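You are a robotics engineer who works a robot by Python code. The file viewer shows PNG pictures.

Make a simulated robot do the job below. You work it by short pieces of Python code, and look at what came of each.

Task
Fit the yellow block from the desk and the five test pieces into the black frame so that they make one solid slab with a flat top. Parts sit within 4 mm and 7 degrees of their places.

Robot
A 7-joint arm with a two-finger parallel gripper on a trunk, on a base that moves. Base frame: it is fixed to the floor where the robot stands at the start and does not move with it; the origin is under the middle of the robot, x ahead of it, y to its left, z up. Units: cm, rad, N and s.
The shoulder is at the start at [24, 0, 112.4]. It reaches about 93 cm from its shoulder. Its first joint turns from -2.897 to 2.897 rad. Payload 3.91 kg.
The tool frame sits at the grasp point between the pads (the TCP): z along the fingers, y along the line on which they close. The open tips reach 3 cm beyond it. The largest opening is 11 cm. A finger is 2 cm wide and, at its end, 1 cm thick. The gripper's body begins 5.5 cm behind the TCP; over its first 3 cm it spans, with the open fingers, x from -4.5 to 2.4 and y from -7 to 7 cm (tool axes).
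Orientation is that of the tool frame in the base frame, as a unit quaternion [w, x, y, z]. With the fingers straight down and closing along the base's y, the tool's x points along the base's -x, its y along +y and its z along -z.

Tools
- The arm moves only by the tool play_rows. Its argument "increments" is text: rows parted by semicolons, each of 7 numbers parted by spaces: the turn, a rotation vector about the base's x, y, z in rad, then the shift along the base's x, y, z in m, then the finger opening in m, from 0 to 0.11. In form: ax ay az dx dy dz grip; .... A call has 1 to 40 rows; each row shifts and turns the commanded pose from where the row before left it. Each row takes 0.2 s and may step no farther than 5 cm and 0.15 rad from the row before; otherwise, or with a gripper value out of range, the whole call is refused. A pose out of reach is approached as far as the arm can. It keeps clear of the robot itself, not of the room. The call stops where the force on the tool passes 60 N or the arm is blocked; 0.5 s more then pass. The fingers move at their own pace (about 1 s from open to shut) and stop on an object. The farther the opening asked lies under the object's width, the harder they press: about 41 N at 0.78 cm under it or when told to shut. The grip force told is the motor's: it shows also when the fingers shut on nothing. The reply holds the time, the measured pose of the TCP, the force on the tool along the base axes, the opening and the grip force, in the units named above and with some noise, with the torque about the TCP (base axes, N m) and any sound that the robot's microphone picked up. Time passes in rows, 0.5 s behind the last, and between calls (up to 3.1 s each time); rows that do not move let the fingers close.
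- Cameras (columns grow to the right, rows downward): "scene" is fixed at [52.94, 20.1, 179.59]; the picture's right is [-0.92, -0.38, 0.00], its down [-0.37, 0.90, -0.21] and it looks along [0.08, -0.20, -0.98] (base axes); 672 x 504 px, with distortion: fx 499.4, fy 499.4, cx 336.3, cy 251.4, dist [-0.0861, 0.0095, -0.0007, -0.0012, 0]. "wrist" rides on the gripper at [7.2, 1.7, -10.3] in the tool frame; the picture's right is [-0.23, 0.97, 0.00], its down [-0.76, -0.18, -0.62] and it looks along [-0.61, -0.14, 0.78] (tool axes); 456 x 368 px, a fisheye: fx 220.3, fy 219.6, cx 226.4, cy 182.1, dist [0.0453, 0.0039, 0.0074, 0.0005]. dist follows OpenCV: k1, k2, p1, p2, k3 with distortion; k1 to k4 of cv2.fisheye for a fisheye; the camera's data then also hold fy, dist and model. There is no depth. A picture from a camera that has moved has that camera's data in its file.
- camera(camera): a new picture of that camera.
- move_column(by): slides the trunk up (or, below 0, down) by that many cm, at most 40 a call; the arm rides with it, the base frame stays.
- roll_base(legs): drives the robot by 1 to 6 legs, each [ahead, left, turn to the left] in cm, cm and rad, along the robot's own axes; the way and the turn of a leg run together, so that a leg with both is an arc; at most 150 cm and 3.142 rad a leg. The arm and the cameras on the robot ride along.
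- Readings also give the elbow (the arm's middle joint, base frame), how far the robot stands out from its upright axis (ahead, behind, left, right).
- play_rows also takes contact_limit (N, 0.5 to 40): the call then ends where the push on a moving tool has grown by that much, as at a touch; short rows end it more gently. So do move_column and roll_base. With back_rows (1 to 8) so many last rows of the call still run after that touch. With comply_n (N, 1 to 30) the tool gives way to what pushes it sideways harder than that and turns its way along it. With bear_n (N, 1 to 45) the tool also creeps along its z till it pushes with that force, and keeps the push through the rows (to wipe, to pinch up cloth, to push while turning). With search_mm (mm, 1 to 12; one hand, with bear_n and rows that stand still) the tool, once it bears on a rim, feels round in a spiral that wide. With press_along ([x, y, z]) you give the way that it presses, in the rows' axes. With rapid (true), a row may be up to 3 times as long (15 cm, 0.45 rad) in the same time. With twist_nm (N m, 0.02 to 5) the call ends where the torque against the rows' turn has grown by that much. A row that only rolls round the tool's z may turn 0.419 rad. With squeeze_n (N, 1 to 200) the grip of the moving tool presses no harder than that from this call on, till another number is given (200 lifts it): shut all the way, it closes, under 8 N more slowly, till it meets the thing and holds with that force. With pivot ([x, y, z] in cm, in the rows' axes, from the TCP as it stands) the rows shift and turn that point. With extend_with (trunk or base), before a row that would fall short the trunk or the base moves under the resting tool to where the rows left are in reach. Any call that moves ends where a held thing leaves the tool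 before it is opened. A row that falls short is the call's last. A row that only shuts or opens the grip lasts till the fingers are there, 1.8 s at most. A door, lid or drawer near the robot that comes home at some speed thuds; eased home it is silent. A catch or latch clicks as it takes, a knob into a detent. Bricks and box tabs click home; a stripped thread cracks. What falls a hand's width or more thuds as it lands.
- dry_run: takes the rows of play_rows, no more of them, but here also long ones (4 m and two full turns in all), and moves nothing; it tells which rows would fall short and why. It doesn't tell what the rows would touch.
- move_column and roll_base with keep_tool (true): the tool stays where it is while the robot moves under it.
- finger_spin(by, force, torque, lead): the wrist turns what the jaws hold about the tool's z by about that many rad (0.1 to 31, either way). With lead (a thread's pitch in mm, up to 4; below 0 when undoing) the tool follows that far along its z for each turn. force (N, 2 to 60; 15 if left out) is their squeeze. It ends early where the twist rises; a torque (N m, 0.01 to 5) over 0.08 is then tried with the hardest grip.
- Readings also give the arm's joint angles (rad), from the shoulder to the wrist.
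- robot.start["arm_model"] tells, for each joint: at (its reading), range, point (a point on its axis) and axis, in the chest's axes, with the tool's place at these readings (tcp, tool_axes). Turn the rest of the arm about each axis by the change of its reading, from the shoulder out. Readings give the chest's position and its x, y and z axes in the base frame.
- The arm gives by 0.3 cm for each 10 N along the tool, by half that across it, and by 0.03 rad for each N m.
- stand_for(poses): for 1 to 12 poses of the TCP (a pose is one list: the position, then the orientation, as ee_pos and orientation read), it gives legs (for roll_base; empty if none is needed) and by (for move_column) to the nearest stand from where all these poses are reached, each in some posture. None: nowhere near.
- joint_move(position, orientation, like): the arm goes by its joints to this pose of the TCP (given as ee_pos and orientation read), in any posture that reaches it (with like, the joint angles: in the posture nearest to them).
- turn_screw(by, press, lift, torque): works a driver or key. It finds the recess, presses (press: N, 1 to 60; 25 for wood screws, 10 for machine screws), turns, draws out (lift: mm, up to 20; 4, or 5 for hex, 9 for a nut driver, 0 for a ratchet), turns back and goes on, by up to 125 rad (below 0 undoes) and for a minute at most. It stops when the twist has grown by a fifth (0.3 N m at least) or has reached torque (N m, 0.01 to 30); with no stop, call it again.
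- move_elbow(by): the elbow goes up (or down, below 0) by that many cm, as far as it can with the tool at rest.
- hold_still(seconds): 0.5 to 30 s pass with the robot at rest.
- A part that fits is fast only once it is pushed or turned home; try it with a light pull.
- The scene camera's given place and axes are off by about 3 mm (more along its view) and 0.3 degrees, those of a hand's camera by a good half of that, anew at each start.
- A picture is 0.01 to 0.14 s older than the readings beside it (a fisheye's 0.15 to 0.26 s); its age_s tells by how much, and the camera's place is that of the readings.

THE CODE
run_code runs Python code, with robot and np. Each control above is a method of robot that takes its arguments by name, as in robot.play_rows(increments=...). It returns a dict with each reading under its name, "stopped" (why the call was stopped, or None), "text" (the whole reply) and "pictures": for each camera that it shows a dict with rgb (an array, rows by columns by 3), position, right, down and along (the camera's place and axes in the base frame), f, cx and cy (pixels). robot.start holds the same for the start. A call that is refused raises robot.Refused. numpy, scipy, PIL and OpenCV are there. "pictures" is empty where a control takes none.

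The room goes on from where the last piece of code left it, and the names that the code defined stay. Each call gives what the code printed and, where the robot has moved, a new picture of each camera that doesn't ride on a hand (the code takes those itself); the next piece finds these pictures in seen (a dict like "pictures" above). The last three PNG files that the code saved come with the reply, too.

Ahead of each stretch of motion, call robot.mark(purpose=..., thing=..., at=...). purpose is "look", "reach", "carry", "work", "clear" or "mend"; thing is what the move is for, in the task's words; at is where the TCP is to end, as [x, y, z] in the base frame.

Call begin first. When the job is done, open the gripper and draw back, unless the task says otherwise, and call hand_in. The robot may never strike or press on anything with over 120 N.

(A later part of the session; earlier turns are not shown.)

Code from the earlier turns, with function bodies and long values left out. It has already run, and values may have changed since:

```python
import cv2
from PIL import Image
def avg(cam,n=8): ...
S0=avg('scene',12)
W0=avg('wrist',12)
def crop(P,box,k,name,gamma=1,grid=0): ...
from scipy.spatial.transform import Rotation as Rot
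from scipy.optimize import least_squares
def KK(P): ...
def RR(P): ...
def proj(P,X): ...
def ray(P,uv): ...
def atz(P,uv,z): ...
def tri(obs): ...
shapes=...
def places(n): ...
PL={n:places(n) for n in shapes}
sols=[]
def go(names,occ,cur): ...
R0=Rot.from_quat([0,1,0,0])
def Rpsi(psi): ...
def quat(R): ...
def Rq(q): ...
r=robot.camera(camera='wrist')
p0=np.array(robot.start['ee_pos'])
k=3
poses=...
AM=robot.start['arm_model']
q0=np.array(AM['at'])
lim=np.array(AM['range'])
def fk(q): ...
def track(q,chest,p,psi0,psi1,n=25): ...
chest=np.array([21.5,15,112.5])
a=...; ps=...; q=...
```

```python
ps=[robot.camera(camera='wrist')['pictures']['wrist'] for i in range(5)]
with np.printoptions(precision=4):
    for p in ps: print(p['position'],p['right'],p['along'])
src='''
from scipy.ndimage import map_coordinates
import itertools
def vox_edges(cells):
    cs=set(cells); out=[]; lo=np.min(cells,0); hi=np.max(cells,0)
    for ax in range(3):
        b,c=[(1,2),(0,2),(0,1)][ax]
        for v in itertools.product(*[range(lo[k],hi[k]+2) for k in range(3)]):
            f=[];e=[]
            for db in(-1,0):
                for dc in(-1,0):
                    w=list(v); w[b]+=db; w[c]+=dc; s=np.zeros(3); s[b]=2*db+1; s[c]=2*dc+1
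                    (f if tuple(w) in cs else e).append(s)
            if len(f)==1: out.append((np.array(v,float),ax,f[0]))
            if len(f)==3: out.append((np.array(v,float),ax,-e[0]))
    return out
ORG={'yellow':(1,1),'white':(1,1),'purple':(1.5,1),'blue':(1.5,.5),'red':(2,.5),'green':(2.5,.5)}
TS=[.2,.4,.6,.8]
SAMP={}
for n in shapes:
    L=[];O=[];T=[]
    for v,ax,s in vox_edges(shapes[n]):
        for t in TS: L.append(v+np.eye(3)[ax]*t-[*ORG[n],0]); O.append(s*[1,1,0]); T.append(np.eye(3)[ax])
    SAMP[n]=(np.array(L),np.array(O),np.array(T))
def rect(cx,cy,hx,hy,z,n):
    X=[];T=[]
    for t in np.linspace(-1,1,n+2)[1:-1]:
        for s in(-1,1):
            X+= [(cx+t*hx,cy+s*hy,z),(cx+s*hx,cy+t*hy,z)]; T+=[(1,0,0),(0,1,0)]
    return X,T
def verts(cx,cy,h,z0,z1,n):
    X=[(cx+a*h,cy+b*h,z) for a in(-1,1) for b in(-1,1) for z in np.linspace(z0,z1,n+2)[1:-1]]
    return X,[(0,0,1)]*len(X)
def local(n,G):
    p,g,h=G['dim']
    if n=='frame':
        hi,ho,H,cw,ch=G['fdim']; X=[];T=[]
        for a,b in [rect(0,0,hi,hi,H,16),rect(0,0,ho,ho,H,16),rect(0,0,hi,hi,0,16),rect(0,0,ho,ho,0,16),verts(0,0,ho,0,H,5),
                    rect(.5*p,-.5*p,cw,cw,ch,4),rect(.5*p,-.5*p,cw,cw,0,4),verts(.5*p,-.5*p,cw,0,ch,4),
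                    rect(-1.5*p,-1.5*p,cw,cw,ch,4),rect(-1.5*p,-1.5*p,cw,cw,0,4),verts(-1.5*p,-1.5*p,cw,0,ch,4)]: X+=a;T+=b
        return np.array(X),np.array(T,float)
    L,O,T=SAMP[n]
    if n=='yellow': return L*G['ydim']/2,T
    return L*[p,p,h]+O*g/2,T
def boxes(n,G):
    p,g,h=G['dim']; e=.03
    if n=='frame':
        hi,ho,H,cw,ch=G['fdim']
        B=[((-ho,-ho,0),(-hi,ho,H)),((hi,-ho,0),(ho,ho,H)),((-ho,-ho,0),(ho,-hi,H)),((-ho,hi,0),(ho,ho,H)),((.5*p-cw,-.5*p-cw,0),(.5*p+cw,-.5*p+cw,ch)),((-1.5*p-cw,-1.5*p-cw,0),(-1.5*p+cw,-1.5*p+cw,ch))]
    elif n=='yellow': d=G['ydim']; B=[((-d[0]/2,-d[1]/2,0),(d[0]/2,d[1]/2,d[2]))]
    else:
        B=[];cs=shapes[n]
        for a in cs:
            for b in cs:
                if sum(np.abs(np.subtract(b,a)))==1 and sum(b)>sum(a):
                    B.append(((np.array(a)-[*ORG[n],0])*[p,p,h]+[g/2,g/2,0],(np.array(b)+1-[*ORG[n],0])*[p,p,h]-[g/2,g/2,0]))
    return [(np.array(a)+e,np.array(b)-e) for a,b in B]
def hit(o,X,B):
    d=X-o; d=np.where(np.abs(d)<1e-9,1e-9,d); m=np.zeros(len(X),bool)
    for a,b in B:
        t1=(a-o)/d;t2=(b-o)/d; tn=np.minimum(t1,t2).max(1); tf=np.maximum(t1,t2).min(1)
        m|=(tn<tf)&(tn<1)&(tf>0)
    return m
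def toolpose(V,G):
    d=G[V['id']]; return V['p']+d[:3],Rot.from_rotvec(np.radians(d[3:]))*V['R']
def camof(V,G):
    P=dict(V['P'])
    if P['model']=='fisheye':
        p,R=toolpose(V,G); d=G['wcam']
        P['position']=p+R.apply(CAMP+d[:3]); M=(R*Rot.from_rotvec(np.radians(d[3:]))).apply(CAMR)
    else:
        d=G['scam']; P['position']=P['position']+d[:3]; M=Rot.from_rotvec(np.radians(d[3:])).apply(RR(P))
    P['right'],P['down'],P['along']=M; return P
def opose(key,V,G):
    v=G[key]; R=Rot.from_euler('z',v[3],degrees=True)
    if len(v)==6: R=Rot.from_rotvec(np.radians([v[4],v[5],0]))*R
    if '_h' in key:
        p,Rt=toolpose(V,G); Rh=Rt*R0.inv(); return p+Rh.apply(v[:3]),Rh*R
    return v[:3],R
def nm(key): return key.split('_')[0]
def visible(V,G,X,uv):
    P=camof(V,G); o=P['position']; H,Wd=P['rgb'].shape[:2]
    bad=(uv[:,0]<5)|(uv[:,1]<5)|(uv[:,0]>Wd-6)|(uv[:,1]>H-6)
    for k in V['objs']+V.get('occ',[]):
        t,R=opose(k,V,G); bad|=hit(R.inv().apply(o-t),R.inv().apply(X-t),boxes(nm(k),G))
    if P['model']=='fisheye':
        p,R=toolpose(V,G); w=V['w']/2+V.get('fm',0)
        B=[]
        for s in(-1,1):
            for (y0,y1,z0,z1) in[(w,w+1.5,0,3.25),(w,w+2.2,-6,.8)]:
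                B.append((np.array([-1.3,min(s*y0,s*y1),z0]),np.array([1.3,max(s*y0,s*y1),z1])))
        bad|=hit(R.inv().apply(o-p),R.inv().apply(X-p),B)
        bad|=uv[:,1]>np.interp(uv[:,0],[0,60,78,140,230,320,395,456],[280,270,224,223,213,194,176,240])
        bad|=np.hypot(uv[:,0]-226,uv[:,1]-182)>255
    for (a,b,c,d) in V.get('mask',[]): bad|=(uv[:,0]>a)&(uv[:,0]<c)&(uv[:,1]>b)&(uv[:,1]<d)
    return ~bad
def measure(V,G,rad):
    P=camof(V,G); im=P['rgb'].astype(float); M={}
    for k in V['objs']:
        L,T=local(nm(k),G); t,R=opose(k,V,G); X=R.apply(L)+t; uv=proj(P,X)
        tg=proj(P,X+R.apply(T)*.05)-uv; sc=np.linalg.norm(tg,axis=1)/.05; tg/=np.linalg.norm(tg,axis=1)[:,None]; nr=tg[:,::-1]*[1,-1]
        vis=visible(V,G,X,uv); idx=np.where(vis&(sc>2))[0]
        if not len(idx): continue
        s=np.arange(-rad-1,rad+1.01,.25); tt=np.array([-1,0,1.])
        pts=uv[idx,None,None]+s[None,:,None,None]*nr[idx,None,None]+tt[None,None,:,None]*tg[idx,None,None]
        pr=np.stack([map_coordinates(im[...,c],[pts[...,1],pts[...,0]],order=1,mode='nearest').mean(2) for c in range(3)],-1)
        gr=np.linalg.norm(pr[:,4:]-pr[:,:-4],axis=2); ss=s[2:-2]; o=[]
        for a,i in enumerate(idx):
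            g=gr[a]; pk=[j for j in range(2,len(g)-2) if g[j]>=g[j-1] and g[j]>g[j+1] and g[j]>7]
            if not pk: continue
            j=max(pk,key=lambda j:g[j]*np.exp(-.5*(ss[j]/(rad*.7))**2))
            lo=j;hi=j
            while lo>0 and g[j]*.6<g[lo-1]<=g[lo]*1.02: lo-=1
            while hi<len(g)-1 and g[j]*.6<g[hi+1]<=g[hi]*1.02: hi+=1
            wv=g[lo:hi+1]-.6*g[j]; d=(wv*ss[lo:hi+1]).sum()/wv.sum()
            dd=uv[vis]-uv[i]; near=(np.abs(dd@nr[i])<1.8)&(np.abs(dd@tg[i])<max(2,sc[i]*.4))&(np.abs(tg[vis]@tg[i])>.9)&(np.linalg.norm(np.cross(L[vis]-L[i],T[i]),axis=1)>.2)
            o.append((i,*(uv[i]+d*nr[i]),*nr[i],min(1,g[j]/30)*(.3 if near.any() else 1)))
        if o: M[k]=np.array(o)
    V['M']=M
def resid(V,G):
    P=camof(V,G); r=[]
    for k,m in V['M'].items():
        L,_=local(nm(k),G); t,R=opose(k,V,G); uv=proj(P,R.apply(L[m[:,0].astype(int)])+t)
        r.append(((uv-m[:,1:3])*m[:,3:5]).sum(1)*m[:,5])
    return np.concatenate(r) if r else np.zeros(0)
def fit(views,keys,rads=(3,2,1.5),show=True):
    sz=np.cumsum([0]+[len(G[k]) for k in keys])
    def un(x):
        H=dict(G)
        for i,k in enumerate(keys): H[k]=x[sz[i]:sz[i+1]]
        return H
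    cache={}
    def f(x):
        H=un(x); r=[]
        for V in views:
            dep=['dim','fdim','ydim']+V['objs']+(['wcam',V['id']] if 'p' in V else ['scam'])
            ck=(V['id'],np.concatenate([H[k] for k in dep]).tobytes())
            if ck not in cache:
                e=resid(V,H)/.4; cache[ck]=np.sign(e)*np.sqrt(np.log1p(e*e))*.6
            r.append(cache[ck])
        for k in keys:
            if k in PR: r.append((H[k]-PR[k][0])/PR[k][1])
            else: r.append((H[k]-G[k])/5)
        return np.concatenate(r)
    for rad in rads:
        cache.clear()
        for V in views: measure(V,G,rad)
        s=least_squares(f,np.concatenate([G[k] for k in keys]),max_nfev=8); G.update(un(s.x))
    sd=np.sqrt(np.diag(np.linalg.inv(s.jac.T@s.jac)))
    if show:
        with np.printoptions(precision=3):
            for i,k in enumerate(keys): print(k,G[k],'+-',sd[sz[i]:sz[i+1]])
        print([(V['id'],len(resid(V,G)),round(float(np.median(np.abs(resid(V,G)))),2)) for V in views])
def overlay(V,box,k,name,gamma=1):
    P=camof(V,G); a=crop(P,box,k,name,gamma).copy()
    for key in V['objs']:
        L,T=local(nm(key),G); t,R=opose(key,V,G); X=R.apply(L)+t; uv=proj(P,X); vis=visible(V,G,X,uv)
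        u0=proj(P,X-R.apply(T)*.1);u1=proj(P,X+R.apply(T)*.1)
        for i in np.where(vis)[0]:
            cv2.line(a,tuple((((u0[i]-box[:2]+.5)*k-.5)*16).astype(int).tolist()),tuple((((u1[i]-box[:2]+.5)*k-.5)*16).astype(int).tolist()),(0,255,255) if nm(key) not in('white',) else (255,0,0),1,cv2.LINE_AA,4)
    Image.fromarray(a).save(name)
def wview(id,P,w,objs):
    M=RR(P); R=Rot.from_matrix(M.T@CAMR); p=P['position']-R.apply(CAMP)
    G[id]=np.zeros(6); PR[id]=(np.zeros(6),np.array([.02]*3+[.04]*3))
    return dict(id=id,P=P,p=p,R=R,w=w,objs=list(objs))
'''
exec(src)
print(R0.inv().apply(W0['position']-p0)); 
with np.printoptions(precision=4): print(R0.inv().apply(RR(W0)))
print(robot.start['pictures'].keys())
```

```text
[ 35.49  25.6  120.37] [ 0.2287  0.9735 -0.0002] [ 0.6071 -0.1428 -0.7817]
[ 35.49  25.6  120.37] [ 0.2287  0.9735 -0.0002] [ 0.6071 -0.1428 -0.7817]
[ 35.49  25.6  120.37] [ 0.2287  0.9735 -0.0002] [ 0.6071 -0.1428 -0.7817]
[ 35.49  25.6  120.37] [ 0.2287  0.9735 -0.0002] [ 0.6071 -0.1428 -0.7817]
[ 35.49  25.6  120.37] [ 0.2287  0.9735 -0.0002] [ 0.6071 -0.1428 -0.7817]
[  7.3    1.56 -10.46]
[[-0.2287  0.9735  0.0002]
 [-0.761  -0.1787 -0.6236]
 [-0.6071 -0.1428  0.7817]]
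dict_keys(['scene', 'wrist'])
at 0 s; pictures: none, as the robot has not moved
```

```python
CAMP=np.array([7.3,1.56,-10.46]); CAMR=R0.inv().apply(RR(W0))
A=np.array
G={'dim':A([2.55,.05,2.5]),'ydim':A([5.05,5.05,5.0]),'fdim':A([5.2,5.68,4.1,1.25,2.5]),'scam':np.zeros(6),'wcam':np.zeros(6),
'frame':A([64.75,-22.35,73.7,-1.5]),'blue':A([59.65,20.05,73.5,115.5]),'red':A([64.06,33.48,73.3,-108]),'green':A([59.3,32.05,73.3,-5.5]),
'purple':A([64.67,11.15,73.5,-17]),'white':A([68.15,2.4,73.5,-1]),'yellow':A([93.16,28.75,73.3,29])}
PR={'scam':(np.zeros(6),A([.3,.3,.5,.3,.3,.3])),'wcam':(np.zeros(6),A([.2,.2,.2,.2,.2,.2])),'ydim':(A([5.05,5.05,5.0]),A([.2,.2,.2]))}
VS0=dict(id='s0',P=S0,objs=['frame','blue','red','green','purple','white','yellow'])
VW0=wview('w0',W0,11.3,['frame','blue','red','green','purple','white'])
views=[VS0,VW0]
import time;t=time.time()
fit(views,list(G.keys()),rads=(3,3,2,1.5));print(time.time()-t)
overlay(VS0,(230,225,340,430),5,'a.png');overlay(VS0,(320,118,402,200),11,'b.png',.6);overlay(VW0,(55,95,320,220),5,'c.png')
```

```text
dim [2.566 0.124 2.483] +- [0.028 0.034 0.059]
ydim [5.057 5.049 4.994] +- [0.131 0.13  0.167]
fdim [5.326 5.483 3.559 1.19  2.644] +- [0.056 0.057 0.084 0.03  0.092]
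scam [-0.232  0.035  0.193  0.1    0.353 -0.283] +- [0.263 0.251 0.472 0.164 0.179 0.189]
wcam [-0.103 -0.015  0.031 -0.042 -0.078 -0.131] +- [0.189 0.186 0.196 0.169 0.184 0.171]
frame [ 63.536 -21.721  75.617  -1.744] +- [0.34  0.481 0.568 0.332]
blue [ 58.73   20.268  75.471 115.856] +- [0.29  0.231 0.548 0.577]
red [  63.189   33.316   75.078 -109.669] +- [0.323 0.249 0.573 0.687]
green [58.42  32.042 75.078 -5.153] +- [0.296 0.242 0.583 0.552]
purple [ 63.61   11.376  75.493 -17.139] +- [0.32  0.262 0.549 0.68 ]
white [66.991  2.799 75.535 -0.092] +- [0.345 0.309 0.552 0.884]
yellow [93.858 28.962 69.417 28.485] +- [0.98  0.346 2.464 1.17 ]
w0 [ 0.001 -0.    -0.     0.002 -0.003  0.005] +- [0.02 0.02 0.02 0.04 0.04 0.04]
[('s0', 562, 0.13), ('w0', 508, 0.14)]
5.791254997253418
at 0 s; pictures: a.png, b.png, c.png
```

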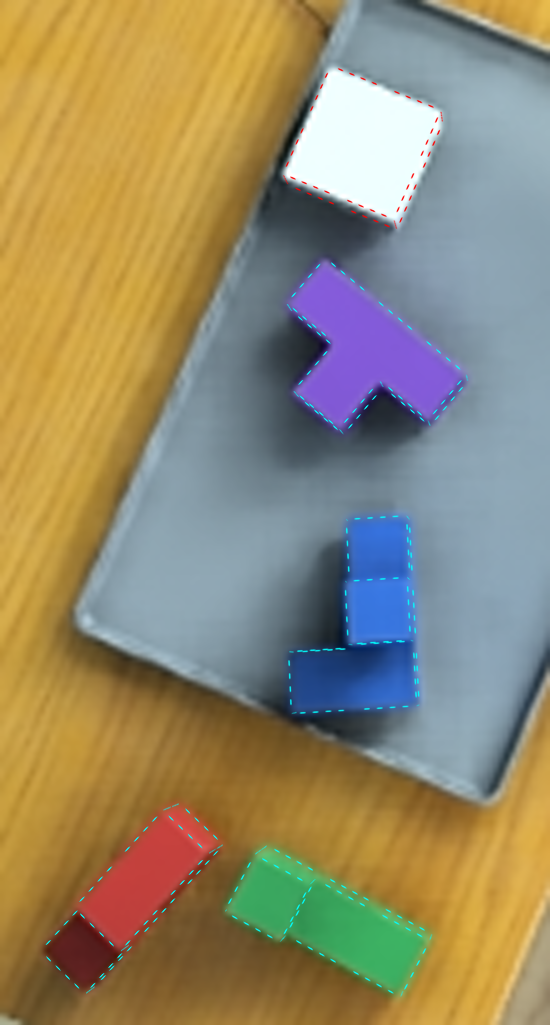

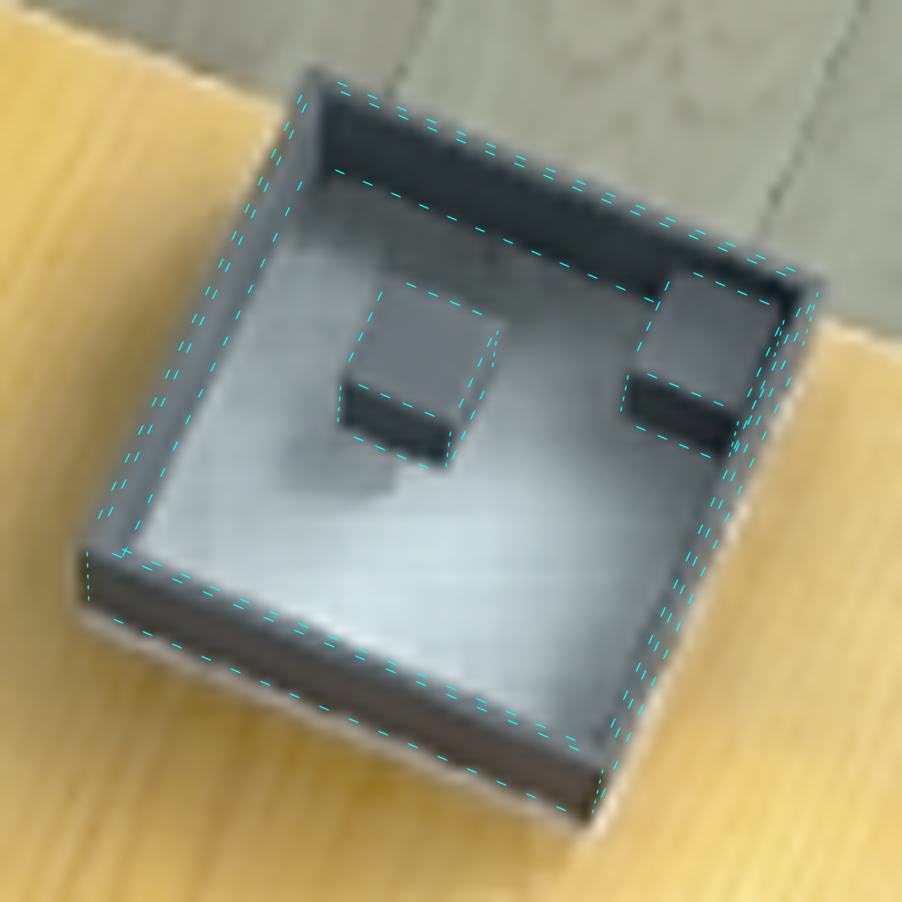

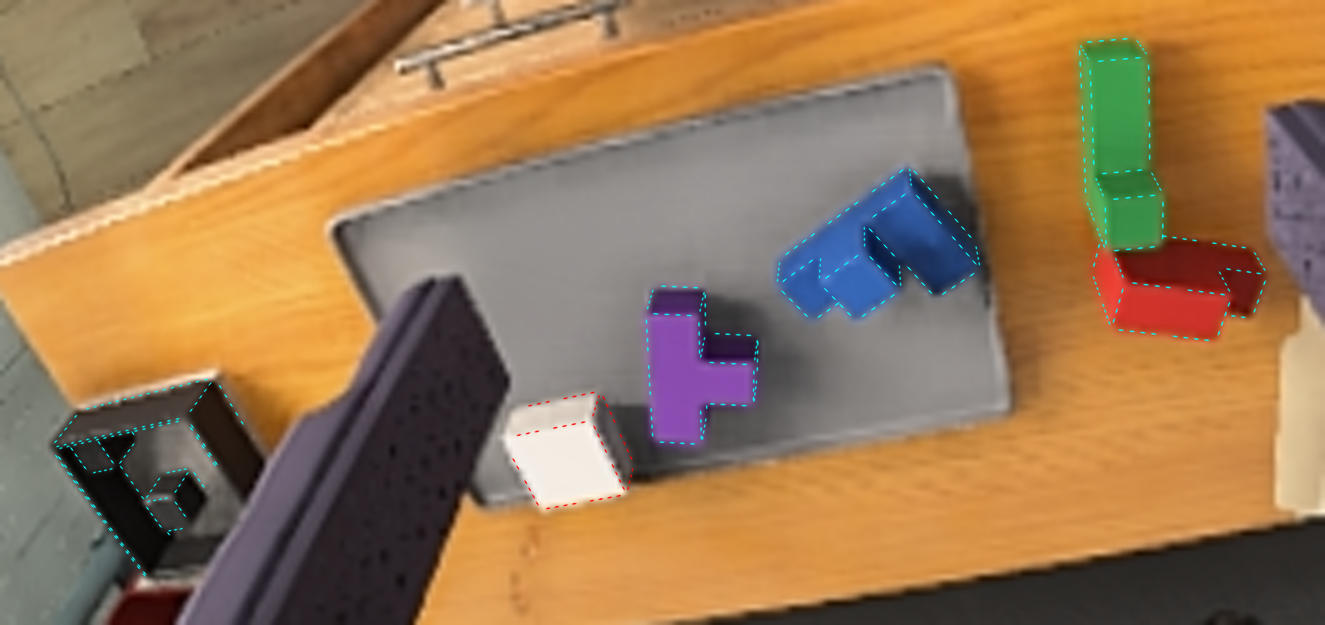

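```python
LOG=[]
def show(r):
    global last
    last=r; LOG.append(r)
    print('stopped',r['stopped'])
    for k in ['time_s','ee_pos','orientation','contact_force','wrist_torque','gripper_width','finger_force','joint angles','elbow','chest position']: print(' ',k,r.get(k),end=';')
    print('\n  rpy',(Rq(r['orientation'])*R0.inv()).as_euler('xyz',degrees=True), {k:v for k,v in r.items() if k not in robot.start})
robot.mark(purpose='reach',thing='blue test piece',at=[58.7,20.3,82.5])
r=robot.roll_base(legs=[[9,6,0]]); show(r); print(r['text'])
W1=avg('wrist',6); print(Rq(r['orientation']).inv().apply(W1['position']-r['ee_pos']))
VW1=wview('w1',W1,11.3,['frame','blue','red','green','purple','white']); views.append(VW1)
G['yellow']=A([92,28.6,75,28.5]); PR['yellow']=(G['yellow'].copy(),A([5,5,.2,5]))
fit(views,list(G.keys()))
overlay(VW1,(0,0,456,260),3,'a.png')
```

```text
stopped None
  time_s 1.5;  ee_pos [51.75, 30.09, 109.9];  orientation [0.0, -0.001, 1.0, 0.0];  contact_force [0.4, 0.0, -0.6];  wrist_torque [-0.01, 0.02, 0.0];  gripper_width 11.01;  finger_force 0.0;  joint angles [-1.979, 1.555, 0.974, 2.313, -1.99, -2.011, -0.422];  elbow [21.22, 40.39, 114.07];  chest position [22.97, 5.91, 112.43];
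  rpy [0.   0.   0.11] {}
time_s: 1.5
ee_pos: [51.75, 30.09, 109.9]
orientation: [0.0, -0.001, 1.0, 0.0]
contact_force: [0.4, 0.0, -0.6]
wrist_torque: [-0.01, 0.02, 0.0]
gripper_width: 11.01
finger_force: 0.0
joint angles: [-1.979, 1.555, 0.974, 2.313, -1.99, -2.011, -0.422]
elbow: [21.22, 40.39, 114.07]
trunk travel left (down, up): [-63.9, 4.3]
robot x, y, heading: [9.11, 5.79, 0.005]
stands out: [47.8, 34.0, 41.2, 34.0]
chest position: [22.97, 5.91, 112.43]
chest axes: [[1.0, 0.0025, -0.0004], [-0.0025, 1.0, -0.0003], [0.0004, 0.0003, 1.0]]
[  7.28   1.72 -10.42]
dim [2.602 0.121 2.516] +- [0.018 0.027 0.046]
ydim [4.845 5.044 4.886] +- [0.075 0.081 0.153]
fdim [5.427 5.575 3.519 1.205 2.628] +- [0.036 0.034 0.056 0.023 0.065]
scam [-0.214  0.143  0.768  0.035  0.283 -0.042] +- [0.261 0.25  0.312 0.157 0.168 0.157]
wcam [-0.091 -0.067  0.111  0.009  0.034 -0.401] +- [0.188 0.185 0.189 0.149 0.16  0.14 ]
frame [ 64.059 -22.235  74.931  -1.682] +- [0.271 0.332 0.368 0.284]
blue [ 58.953  20.286  74.687 116.047] +- [0.229 0.221 0.323 0.496]
red [  63.401   33.526   74.264 -109.363] +- [0.238 0.223 0.345 0.565]
green [58.571 32.211 74.302 -4.914] +- [0.229 0.22  0.343 0.474]
purple [ 63.976  11.308  74.646 -16.748] +- [0.241 0.236 0.331 0.505]
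white [67.393  2.629 74.79   0.216] +- [0.255 0.255 0.345 0.832]
yellow [92.024 28.823 74.985 28.496] +- [0.302 0.254 0.199 1.158]
w0 [-0.007  0.019 -0.012  0.053  0.03   0.04 ] +- [0.019 0.019 0.019 0.034 0.038 0.035]
w1 [ 0.008 -0.019  0.011 -0.053 -0.029 -0.023] +- [0.019 0.019 0.019 0.034 0.038 0.036]
[('s0', 565, 0.14), ('w0', 509, 0.14), ('w1', 518, 0.15)]
at 1 s; pictures: scene, a.png
```

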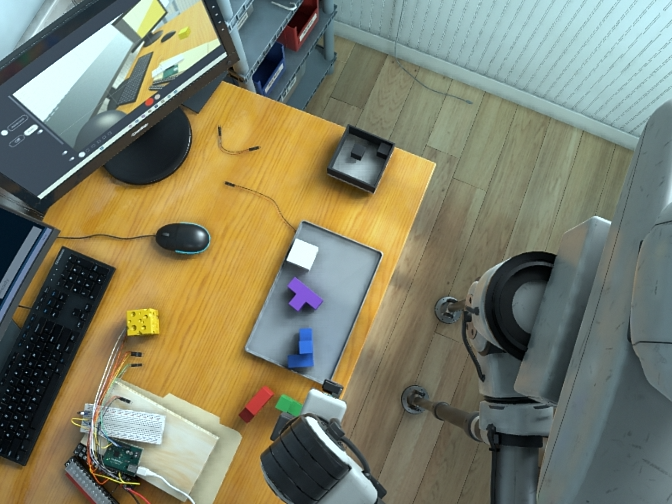

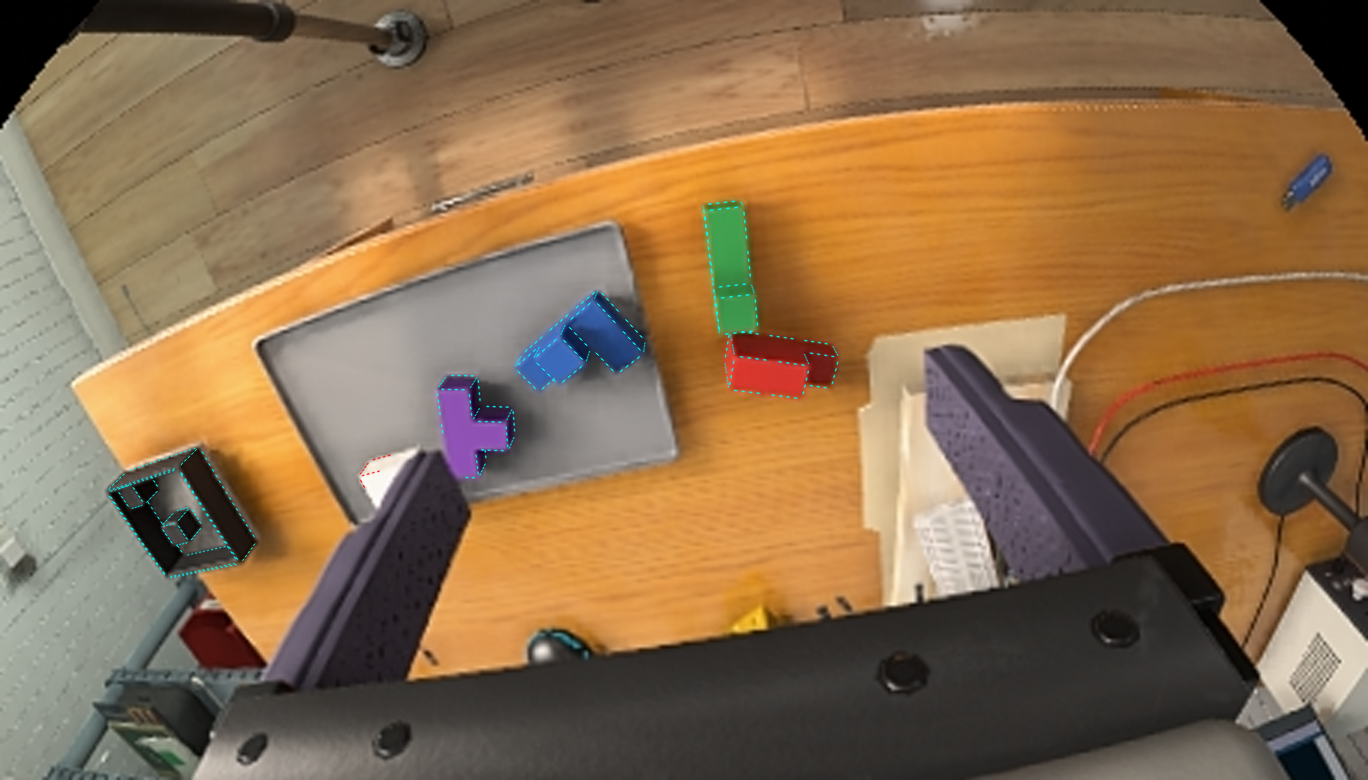

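```python
from scipy.ndimage import gaussian_filter1d
CMD={'p':A(last['ee_pos']),'psi':0.11,'g':11.0}
def rows(wps,psi=None,g=None,vmax=4.2,blend=4,tw=(0,1),gat=0.0,nmin=3):
    pts=np.array([CMD['p']]+[A(w,float) for w in wps]); psi=CMD['psi'] if psi is None else psi; g=CMD['g'] if g is None else g
    path=[pts[0]]
    for i in range(1,len(pts)-1):
        a,b,c=pts[i-1:i+2]; la=np.linalg.norm(b-a); lc=np.linalg.norm(c-b)
        pa=b+(a-b)*min(.5,blend/la); pc=b+(c-b)*min(.5,blend/lc)
        path+=[(1-t)**2*pa+2*t*(1-t)*b+t*t*pc for t in np.linspace(0,1,12)]
    path=np.array(path+[pts[-1]]); s=np.r_[0,np.cumsum(np.linalg.norm(np.diff(path,axis=0),axis=1)+1e-9)]; s/=s[-1]
    for n in range(nmin,41):
        t=(np.arange(n)+.5)/n; ramp=min(.5,3.5/n); v=np.minimum(1,np.minimum(t,1-t)/ramp); u=np.r_[0,np.cumsum(v)]/v.sum()
        P=np.c_[[np.interp(u,s,path[:,k]) for k in range(3)]].T
        w=np.clip((u-tw[0])/(tw[1]-tw[0]),0,1); Y=np.radians((psi-CMD['psi'])*w)
        dP=np.diff(P,axis=0); dY=np.diff(Y)
        if np.linalg.norm(dP,axis=1).max()<=vmax and np.abs(dY).max()<=.145: break
    else: raise ValueError('too long')
    txt='; '.join('0 0 %.6f %.6f %.6f %.6f %.4f'%(dY[i],*(dP[i]/100),(g if u[i+1]>=gat else CMD['g'])/100) for i in range(n))
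    return txt,{'p':pts[-1],'psi':psi,'g':g}
def move(wps,psi=None,g=None,dry=False,opts={},**kw):
    txt,c=rows(wps,psi,g,**kw)
    if dry: print(txt.count(';')+1,robot.dry_run(increments=txt)['text']); return
    r=robot.play_rows(increments=txt,**opts); show(r); CMD.update(c)
    print('  cmd',CMD,'err',A(r['ee_pos'])-CMD['p'])
    if r['stopped']: print(r['text']); CMD['p']=A(r['ee_pos'])
    return r
def snap(id,objs,w=None,occ=[]):
    P=avg('wrist',5); V=wview(id,P,(last['gripper_width']+.3) if w is None else w,objs); V['occ']=list(occ); V['ee']=A(last['ee_pos']); V['cmd']=dict(CMD)
    PR[id]=(np.zeros(6),A([.04]*3+[.08]*3))
    print('  cam-derived tcp',V['p'],'ee-that',V['ee']-V['p'],'rpy',(V['R']*R0.inv()).as_euler('xyz',degrees=True))
    return V
for k in('w0','w1'): PR[k]=(np.zeros(6),A([.04]*3+[.08]*3))
move([[58.95,20.3,92],[58.95,20.3,86]],psi=-64,g=4.5,tw=(0,.9),dry=True)
```

```text
13 every row is in reach
at 1 s; pictures: scene
```

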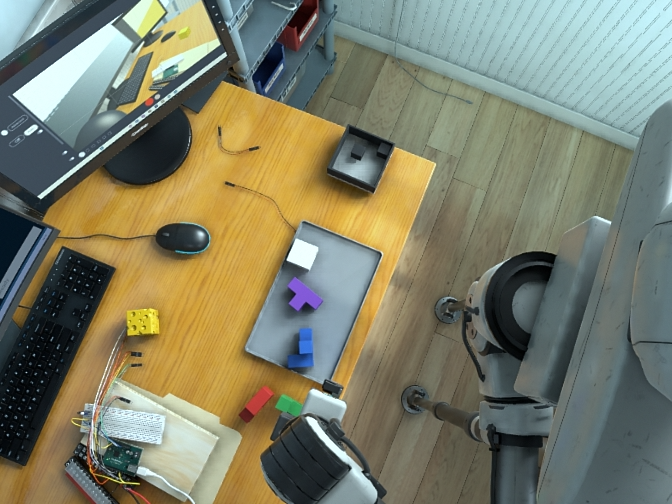

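```python
move([[58.95,20.3,92],[58.95,20.3,86]],psi=-64,g=4.5,tw=(0,.9))
V=snap('w2',['blue','purple','white','red','green']); views.append(V)
fit(views,list(G.keys()),rads=(6,4,3,2,1.5))
overlay(V,(0,0,456,260),3,'a.png');overlay(V,(170,70,290,190),8,'b.png')
```

```text
stopped None
  time_s 4.3;  ee_pos [59.17, 20.21, 86.18];  orientation [0.0, 0.531, 0.847, 0.002];  contact_force [0.6, -0.6, -1.2];  wrist_torque [-0.03, 0.03, -0.01];  gripper_width 4.5;  finger_force 0.0;  joint angles [-1.744, 1.489, 1.749, 2.477, -1.377, -1.527, 0.379];  elbow [30.26, 42.14, 109.0];  chest position [22.99, 5.91, 112.43];
  rpy [  0.19   0.12 -64.17] {"joints allow a turn about the tool's z of": [2.618, -3.491]}
  cmd {'p': array([58.95, 20.3 , 86.  ]), 'psi': -64, 'g': 4.5} err [ 0.22 -0.09  0.18]
  cam-derived tcp [59.2  20.16 85.96] ee-that [-0.03  0.05  0.22] rpy [  0.12   0.25 -64.05]
dim [2.573 0.118 2.485] +- [0.013 0.02  0.034]
ydim [4.828 5.017 4.875] +- [0.075 0.086 0.152]
fdim [5.343 5.516 3.467 1.2   2.588] +- [0.031 0.031 0.053 0.023 0.063]
scam [-0.189  0.106  0.374  0.112  0.298 -0.075] +- [0.253 0.242 0.293 0.136 0.146 0.166]
wcam [-0.119 -0.049  0.045 -0.064 -0.102 -0.217] +- [0.099 0.105 0.188 0.126 0.13  0.152]
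frame [ 63.792 -21.752  75.44   -1.759] +- [0.142 0.189 0.293 0.285]
blue [ 58.909  20.373  75.185 116.091] +- [0.084 0.08  0.232 0.323]
red [  63.307   33.498   74.895 -109.526] +- [0.116 0.099 0.272 0.5  ]
green [58.531 32.201 74.881 -5.028] +- [0.108 0.093 0.284 0.475]
purple [ 63.846  11.475  75.183 -16.561] +- [0.092 0.092 0.23  0.375]
white [67.228  2.856 75.287  0.084] +- [0.125 0.119 0.276 0.86 ]
yellow [91.883 28.859 74.982 28.427] +- [0.187 0.151 0.199 1.165]
w0 [-0.     0.042 -0.01   0.085  0.007  0.087] +- [0.037 0.035 0.036 0.062 0.066 0.061]
w1 [ 0.004 -0.043  0.017 -0.077 -0.023 -0.04 ] +- [0.036 0.035 0.037 0.061 0.069 0.06 ]
w2 [-0.001 -0.001 -0.009  0.004 -0.003 -0.012] +- [0.039 0.039 0.039 0.077 0.078 0.073]
[('s0', 565, 0.12), ('w0', 509, 0.14), ('w1', 519, 0.15), ('w2', 165, 0.11)]
at 4 s; pictures: scene, a.png, b.png
```

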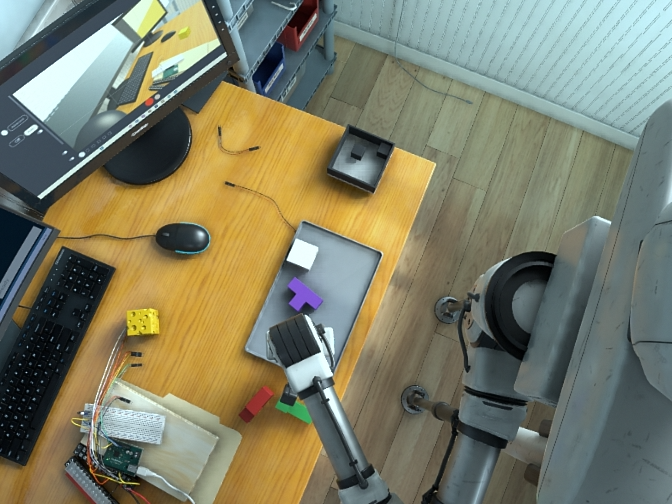

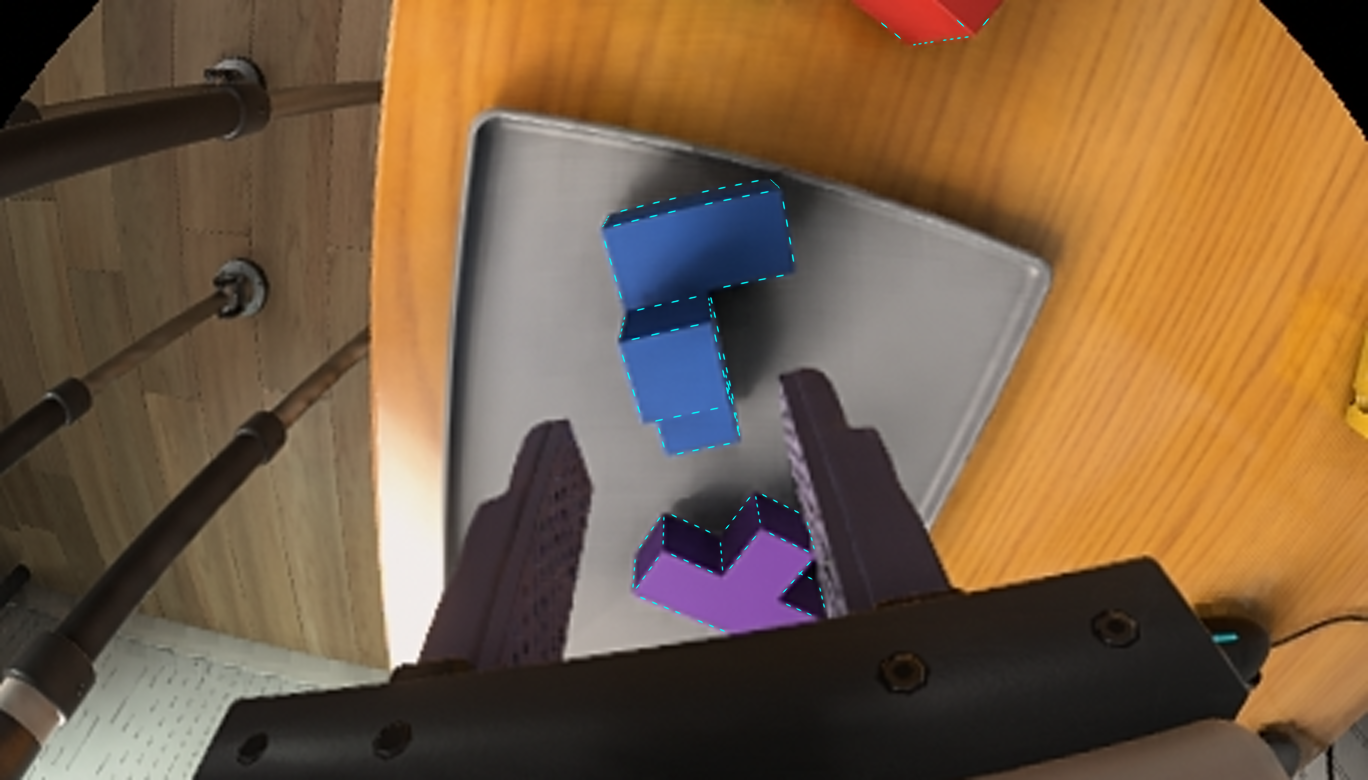

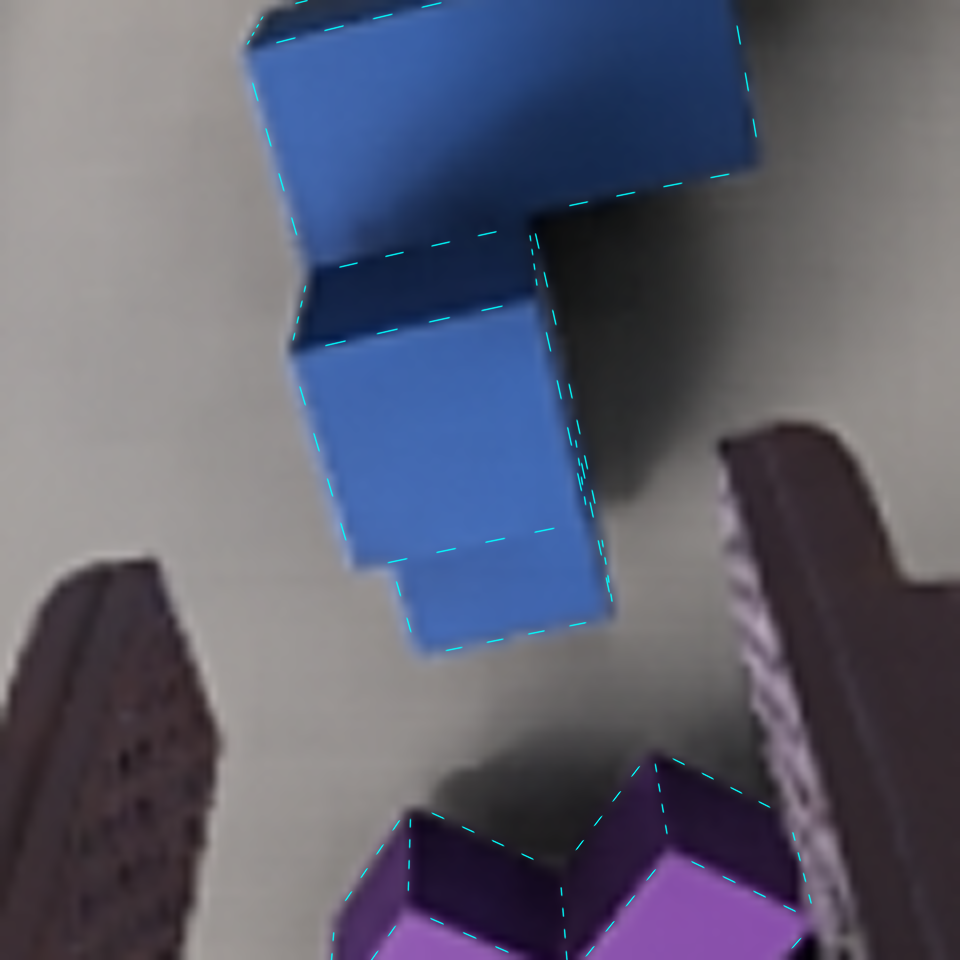

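```python
P=robot.camera(camera='wrist')['pictures']['wrist']; print(P['position'],V['P']['position'])
T=dict(W0); T['position']=A([7.2,1.7,-10.3]); T['right'],T['down'],T['along']=CAMR
for uv in [(189.0,139.3),(197.2,162.6),(259.2,124.8),(146.5,149.5),(156.5,170.5),(307.7,116.3),(308,141.5)]: print(atz(T,uv,3))
print(last['text'])
```

```text
[57.41 27.36 96.45] [57.41 27.36 96.45]
[ 1.09 -2.35  3.  ]
[-0.87 -2.38  3.  ]
[1.06 2.46 3.  ]
[ 1.11 -5.63  3.  ]
[-0.8  -5.66  3.  ]
[1.06 5.75 3.  ]
[-0.87  5.7   3.  ]
time_s: 4.3
ee_pos: [59.17, 20.21, 86.18]
orientation: [0.0, 0.531, 0.847, 0.002]
contact_force: [0.6, -0.6, -1.2]
wrist_torque: [-0.03, 0.03, -0.01]
gripper_width: 4.5
finger_force: 0.0
joint angles: [-1.744, 1.489, 1.749, 2.477, -1.377, -1.527, 0.379]
elbow: [30.26, 42.14, 109.0]
joints allow a turn about the tool's z of: [2.618, -3.491]
trunk travel left (down, up): [-63.9, 4.3]
robot x, y, heading: [9.16, 5.81, 0.005]
stands out: [56.2, 34.0, 43.0, 34.0]
chest position: [22.99, 5.91, 112.43]
chest axes: [[1.0, 0.0024, -0.0001], [-0.0024, 1.0, 0.0], [0.0001, 0.0, 1.0]]
at 4 s; pictures: none, as the robot has not moved
```

```python
CAMP=A([7.2,1.7,-10.3])
FUV=A([(189.0,139.3),(197.2,162.6),(259.2,124.8),(146.5,149.5),(156.5,170.5),(307.7,116.3),(308,141.5)])
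FS=A([(1,-1,4.5),(-1,-1,4.5),(1,1,4.5),(1,-1,11.01),(-1,-1,11.01),(1,1,11.01),(-1,1,11.01)])
def toolcam(G):
    T=dict(W0); d=G['wcam']; T['position']=CAMP+d[:3]; T['right'],T['down'],T['along']=Rot.from_rotvec(np.radians(d[3:])).apply(CAMR); return T
def extra(H):
    fw,dl=H['fing']; X=np.c_[FS[:,0]*fw,FS[:,1]*(FS[:,2]/2+dl),np.full(7,3.)]
    return np.r_[(proj(toolcam(H),X)-FUV).ravel()/.5,(H['red'][2]-H['green'][2])/.02,(H['red'][2]-H['yellow'][2])/.02,(H['blue'][2]-H['purple'][2])/.02,(H['blue'][2]-H['white'][2])/.02]
exec(src.replace("        return np.concatenate(r)\n    for rad","        return np.concatenate(r+[extra(H)])\n    for rad"))
G['fing']=A([.97,.16]); PR.pop('yellow')
for Vv,ee in zip(views[1:],[p0,LOG[0]['ee_pos'],LOG[1]['ee_pos']]):
    pc=Vv['P']['position']-Vv['R'].apply(CAMP); print(pc-ee); Vv['p']=(pc+ee)/2; PR[Vv['id']]=(np.zeros(6),A([.05]*3+[.08]*3))
def snap(id,objs,w=None,occ=[]):
    P=avg('wrist',5); V=wview(id,P,(last['gripper_width']+.3) if w is None else w,objs); V['occ']=list(occ); V['ee']=A(last['ee_pos']); V['cmd']=dict(CMD)
    print('  cam-derived tcp',V['p'],'ee-that',V['ee']-V['p'],'rpy',(V['R']*R0.inv()).as_euler('xyz',degrees=True))
    V['pc']=V['p']; V['p']=(V['p']+V['ee'])/2
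    PR[id]=(np.zeros(6),A([.05]*3+[.08]*3))
    return V
G['wcam']=A([-.05,-.1,0,0,0,0.])
fit(views,list(G.keys()),rads=(3,2,1.5))
```

```text
[-0.1  -0.14  0.16]
[-0.08  0.04  0.11]
[-0.14 -0.02 -0.06]
dim [2.569 0.121 2.475] +- [0.013 0.02  0.034]
ydim [4.826 5.015 4.872] +- [0.074 0.085 0.152]
fdim [5.339 5.512 3.469 1.198 2.596] +- [0.029 0.029 0.054 0.023 0.065]
scam [-0.191  0.117  0.207  0.097  0.278 -0.051] +- [0.252 0.239 0.241 0.135 0.144 0.136]
wcam [-0.126 -0.092  0.104 -0.043 -0.12  -0.234] +- [0.058 0.033 0.082 0.102 0.11  0.115]
frame [ 63.849 -21.723  75.385  -1.762] +- [0.117 0.181 0.184 0.269]
blue [ 58.932  20.364  75.2   116.102] +- [0.054 0.062 0.139 0.307]
red [  63.323   33.462   74.891 -109.526] +- [0.082 0.065 0.191 0.493]
green [58.552 32.164 74.891 -4.993] +- [0.073 0.062 0.192 0.462]
purple [ 63.862  11.486  75.199 -16.538] +- [0.064 0.082 0.139 0.36 ]
white [67.29   2.849 75.201  0.065] +- [0.085 0.103 0.141 0.839]
yellow [91.889 28.855 74.891 28.449] +- [0.158 0.115 0.192 1.162]
w0 [ 0.01   0.032 -0.012  0.056 -0.007  0.06 ] +- [0.044 0.041 0.044 0.062 0.067 0.06 ]
w1 [ 0.001 -0.035  0.028 -0.045 -0.015 -0.029] +- [0.042 0.04  0.044 0.061 0.068 0.059]
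w2 [-0.005 -0.    -0.018  0.005 -0.001 -0.013] +- [0.046 0.044 0.047 0.076 0.078 0.072]
fing [0.961 0.141] +- [0.016 0.029]
[('s0', 568, 0.12), ('w0', 500, 0.14), ('w1', 519, 0.16), ('w2', 165, 0.11)]
at 4 s; pictures: none, as the robot has not moved
```

```python
def sync(V):
    p,R=toolpose(V,G); CMD['p']=p.copy(); y=(R*R0.inv()).as_euler('xyz',degrees=True)[2]; CMD['psi']+= (y-CMD['psi']+180)%360-180
def grasp(p,psi,sq=25):
    txt,c=rows([p],psi,vmax=1.6)
    r=robot.play_rows(increments=txt+'; 0 0 0 0 0 0 %.4f; 0 0 0 0 0 0 0'%(CMD['g']/100),squeeze_n=sq); show(r); CMD.update(c); CMD['g']=0
sync(V)
grasp([58.93,20.36,82.15],-63.9)
V=snap('w3',['blue_1','purple','white']); G['blue_1']=G['blue'].copy(); 
fit([V],['blue_1'])
overlay(V,(150,70,310,220),6,'b.png')
```

```text
stopped None
  time_s 6.8;  ee_pos [58.81, 20.45, 81.99];  orientation [-0.001, 0.528, 0.85, 0.001];  contact_force [-0.5, 0.0, 1.2];  wrist_torque [0.0, 0.01, 0.02];  gripper_width 2.38;  finger_force 22.1;  joint angles [-1.754, 1.443, 1.869, 2.449, -1.257, -1.484, 0.386];  elbow [29.69, 41.53, 106.7];  chest position [22.99, 5.91, 112.43];
  rpy [  0.04   0.16 -63.7 ] {'mean force': [0.01, -0.03, -0.04], "joints allow a turn about the tool's z of": [2.618, -3.665]}
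  cam-derived tcp [58.77 20.44 82.09] ee-that [ 0.04  0.01 -0.1 ] rpy [  0.16   0.24 -63.58]
blue_1 [ 58.855  20.37   75.427 115.736] +- [0.02  0.02  0.053 0.489]
[('w3', 82, 0.18)]
at 7 s; pictures: scene, b.png
```

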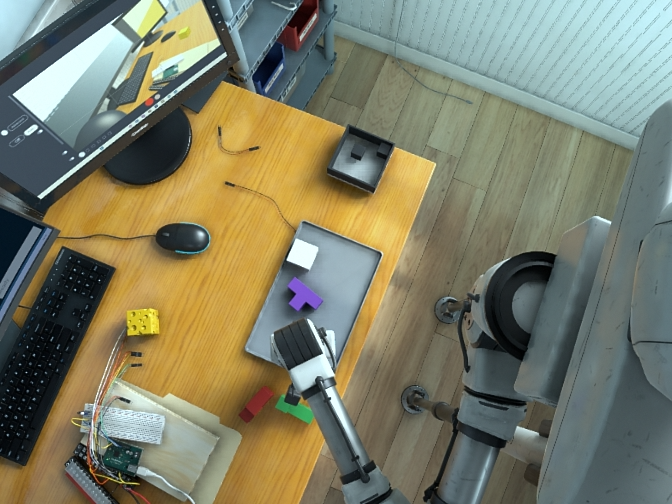

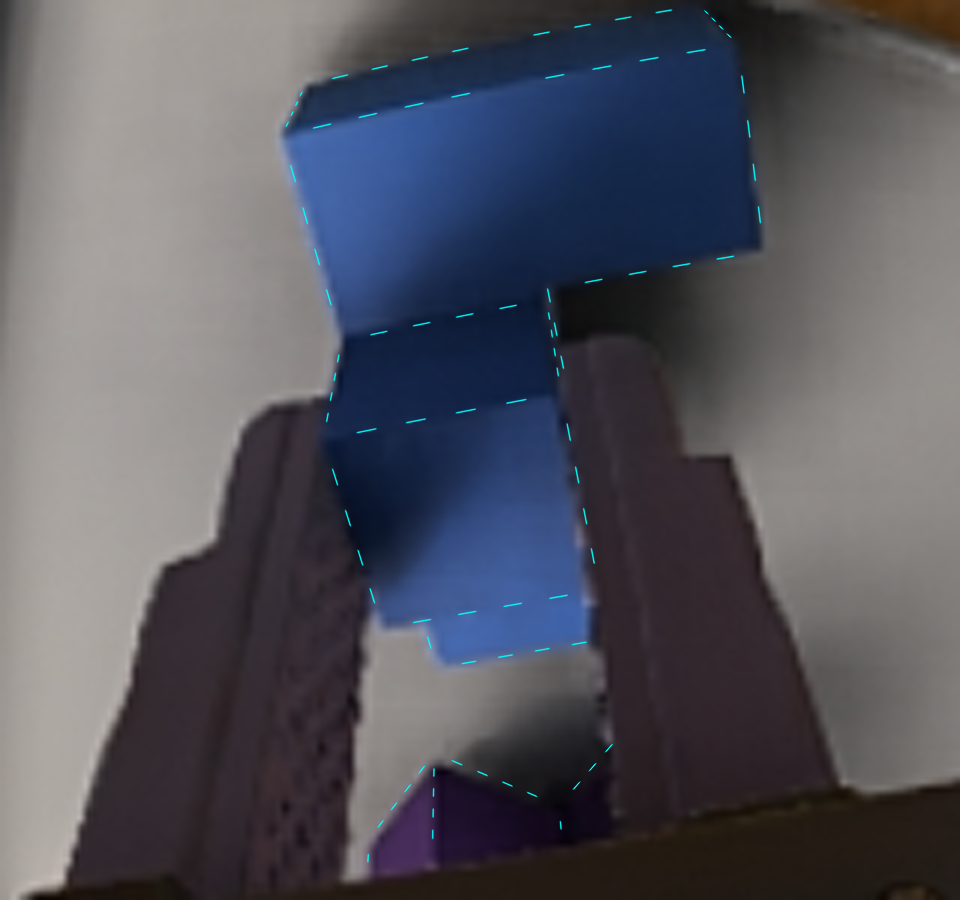

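```python
V['w']=2.4; views.append(V)
CMD['p']=A([58.78,20.46,82.02]); CMD['psi']=-63.75
robot.mark(purpose='carry',thing='blue test piece',at=[65.0,-25.6,82.2])
move([[58.78,20.46,90.5],[65,-25.6,90.5],[65,-25.6,87.5]],psi=-1.7,tw=(.08,.92))
V=snap('w4',['frame','blue_h'],w=2.4); views.append(V)
G['blue_h']=A([0.05,0,-6.8,180,0,0]); PR['blue_h']=(A([0,0,-6.8,180,0,0]),A([1,.03,1,.3,.3,2]))
G['fdim']=A([5.25,5.6,3.7,1.22,2.5])
overlay(V,(140,30,400,220),5,'b.png',.6); crop(V['P'],(140,30,400,220),5,'a.png',.6,grid=20);
```

```text
stopped stopped in row 5: the held thing left the tool; the commanded pose is now the measured one
  time_s 8.1;  ee_pos [59.79, 15.37, 90.5];  orientation [-0.003, 0.453, 0.892, 0.0];  contact_force [0.8, -0.2, -0.5];  wrist_torque [0.01, 0.02, 0.01];  gripper_width 1.64;  finger_force 0.1;  joint angles [-1.606, 1.517, 1.611, 2.538, -1.506, -1.597, 0.012];  elbow [35.22, 42.46, 110.23];  chest position [23.02, 6.01, 112.38];
  rpy [ -0.16   0.31 -53.85] {"joints allow a turn about the tool's z of": [2.967, -2.967], 'stopped in row 5': 'the held thing left the tool; the commanded pose is now the measured one'}
  cmd {'p': array([ 65. , -25.6,  87.5]), 'psi': -1.7, 'g': 0} err [-5.21 40.97  3.  ]
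time_s: 8.1
ee_pos: [59.79, 15.37, 90.5]
orientation: [-0.003, 0.453, 0.892, 0.0]
contact_force: [0.8, -0.2, -0.5]
wrist_torque: [0.01, 0.02, 0.01]
gripper_width: 1.64
finger_force: 0.1
joint angles: [-1.606, 1.517, 1.611, 2.538, -1.506, -1.597, 0.012]
elbow: [35.22, 42.46, 110.23]
joints allow a turn about the tool's z of: [2.967, -2.967]
trunk travel left (down, up): [-63.9, 4.3]
robot x, y, heading: [9.16, 5.81, 0.005]
stands out: [56.5, 34.0, 42.8, 34.0]
chest position: [23.02, 6.01, 112.38]
chest axes: [[1.0, 0.0024, -0.0006], [-0.0024, 1.0, 0.0002], [0.0006, -0.0002, 1.0]]
stopped in row 5: the held thing left the tool; the commanded pose is now the measured one
  cam-derived tcp [59.47 15.43 90.52] ee-that [ 0.32 -0.06 -0.02] rpy [ -0.02   0.24 -53.68]
at 9 s; pictures: scene, b.png, a.png
```

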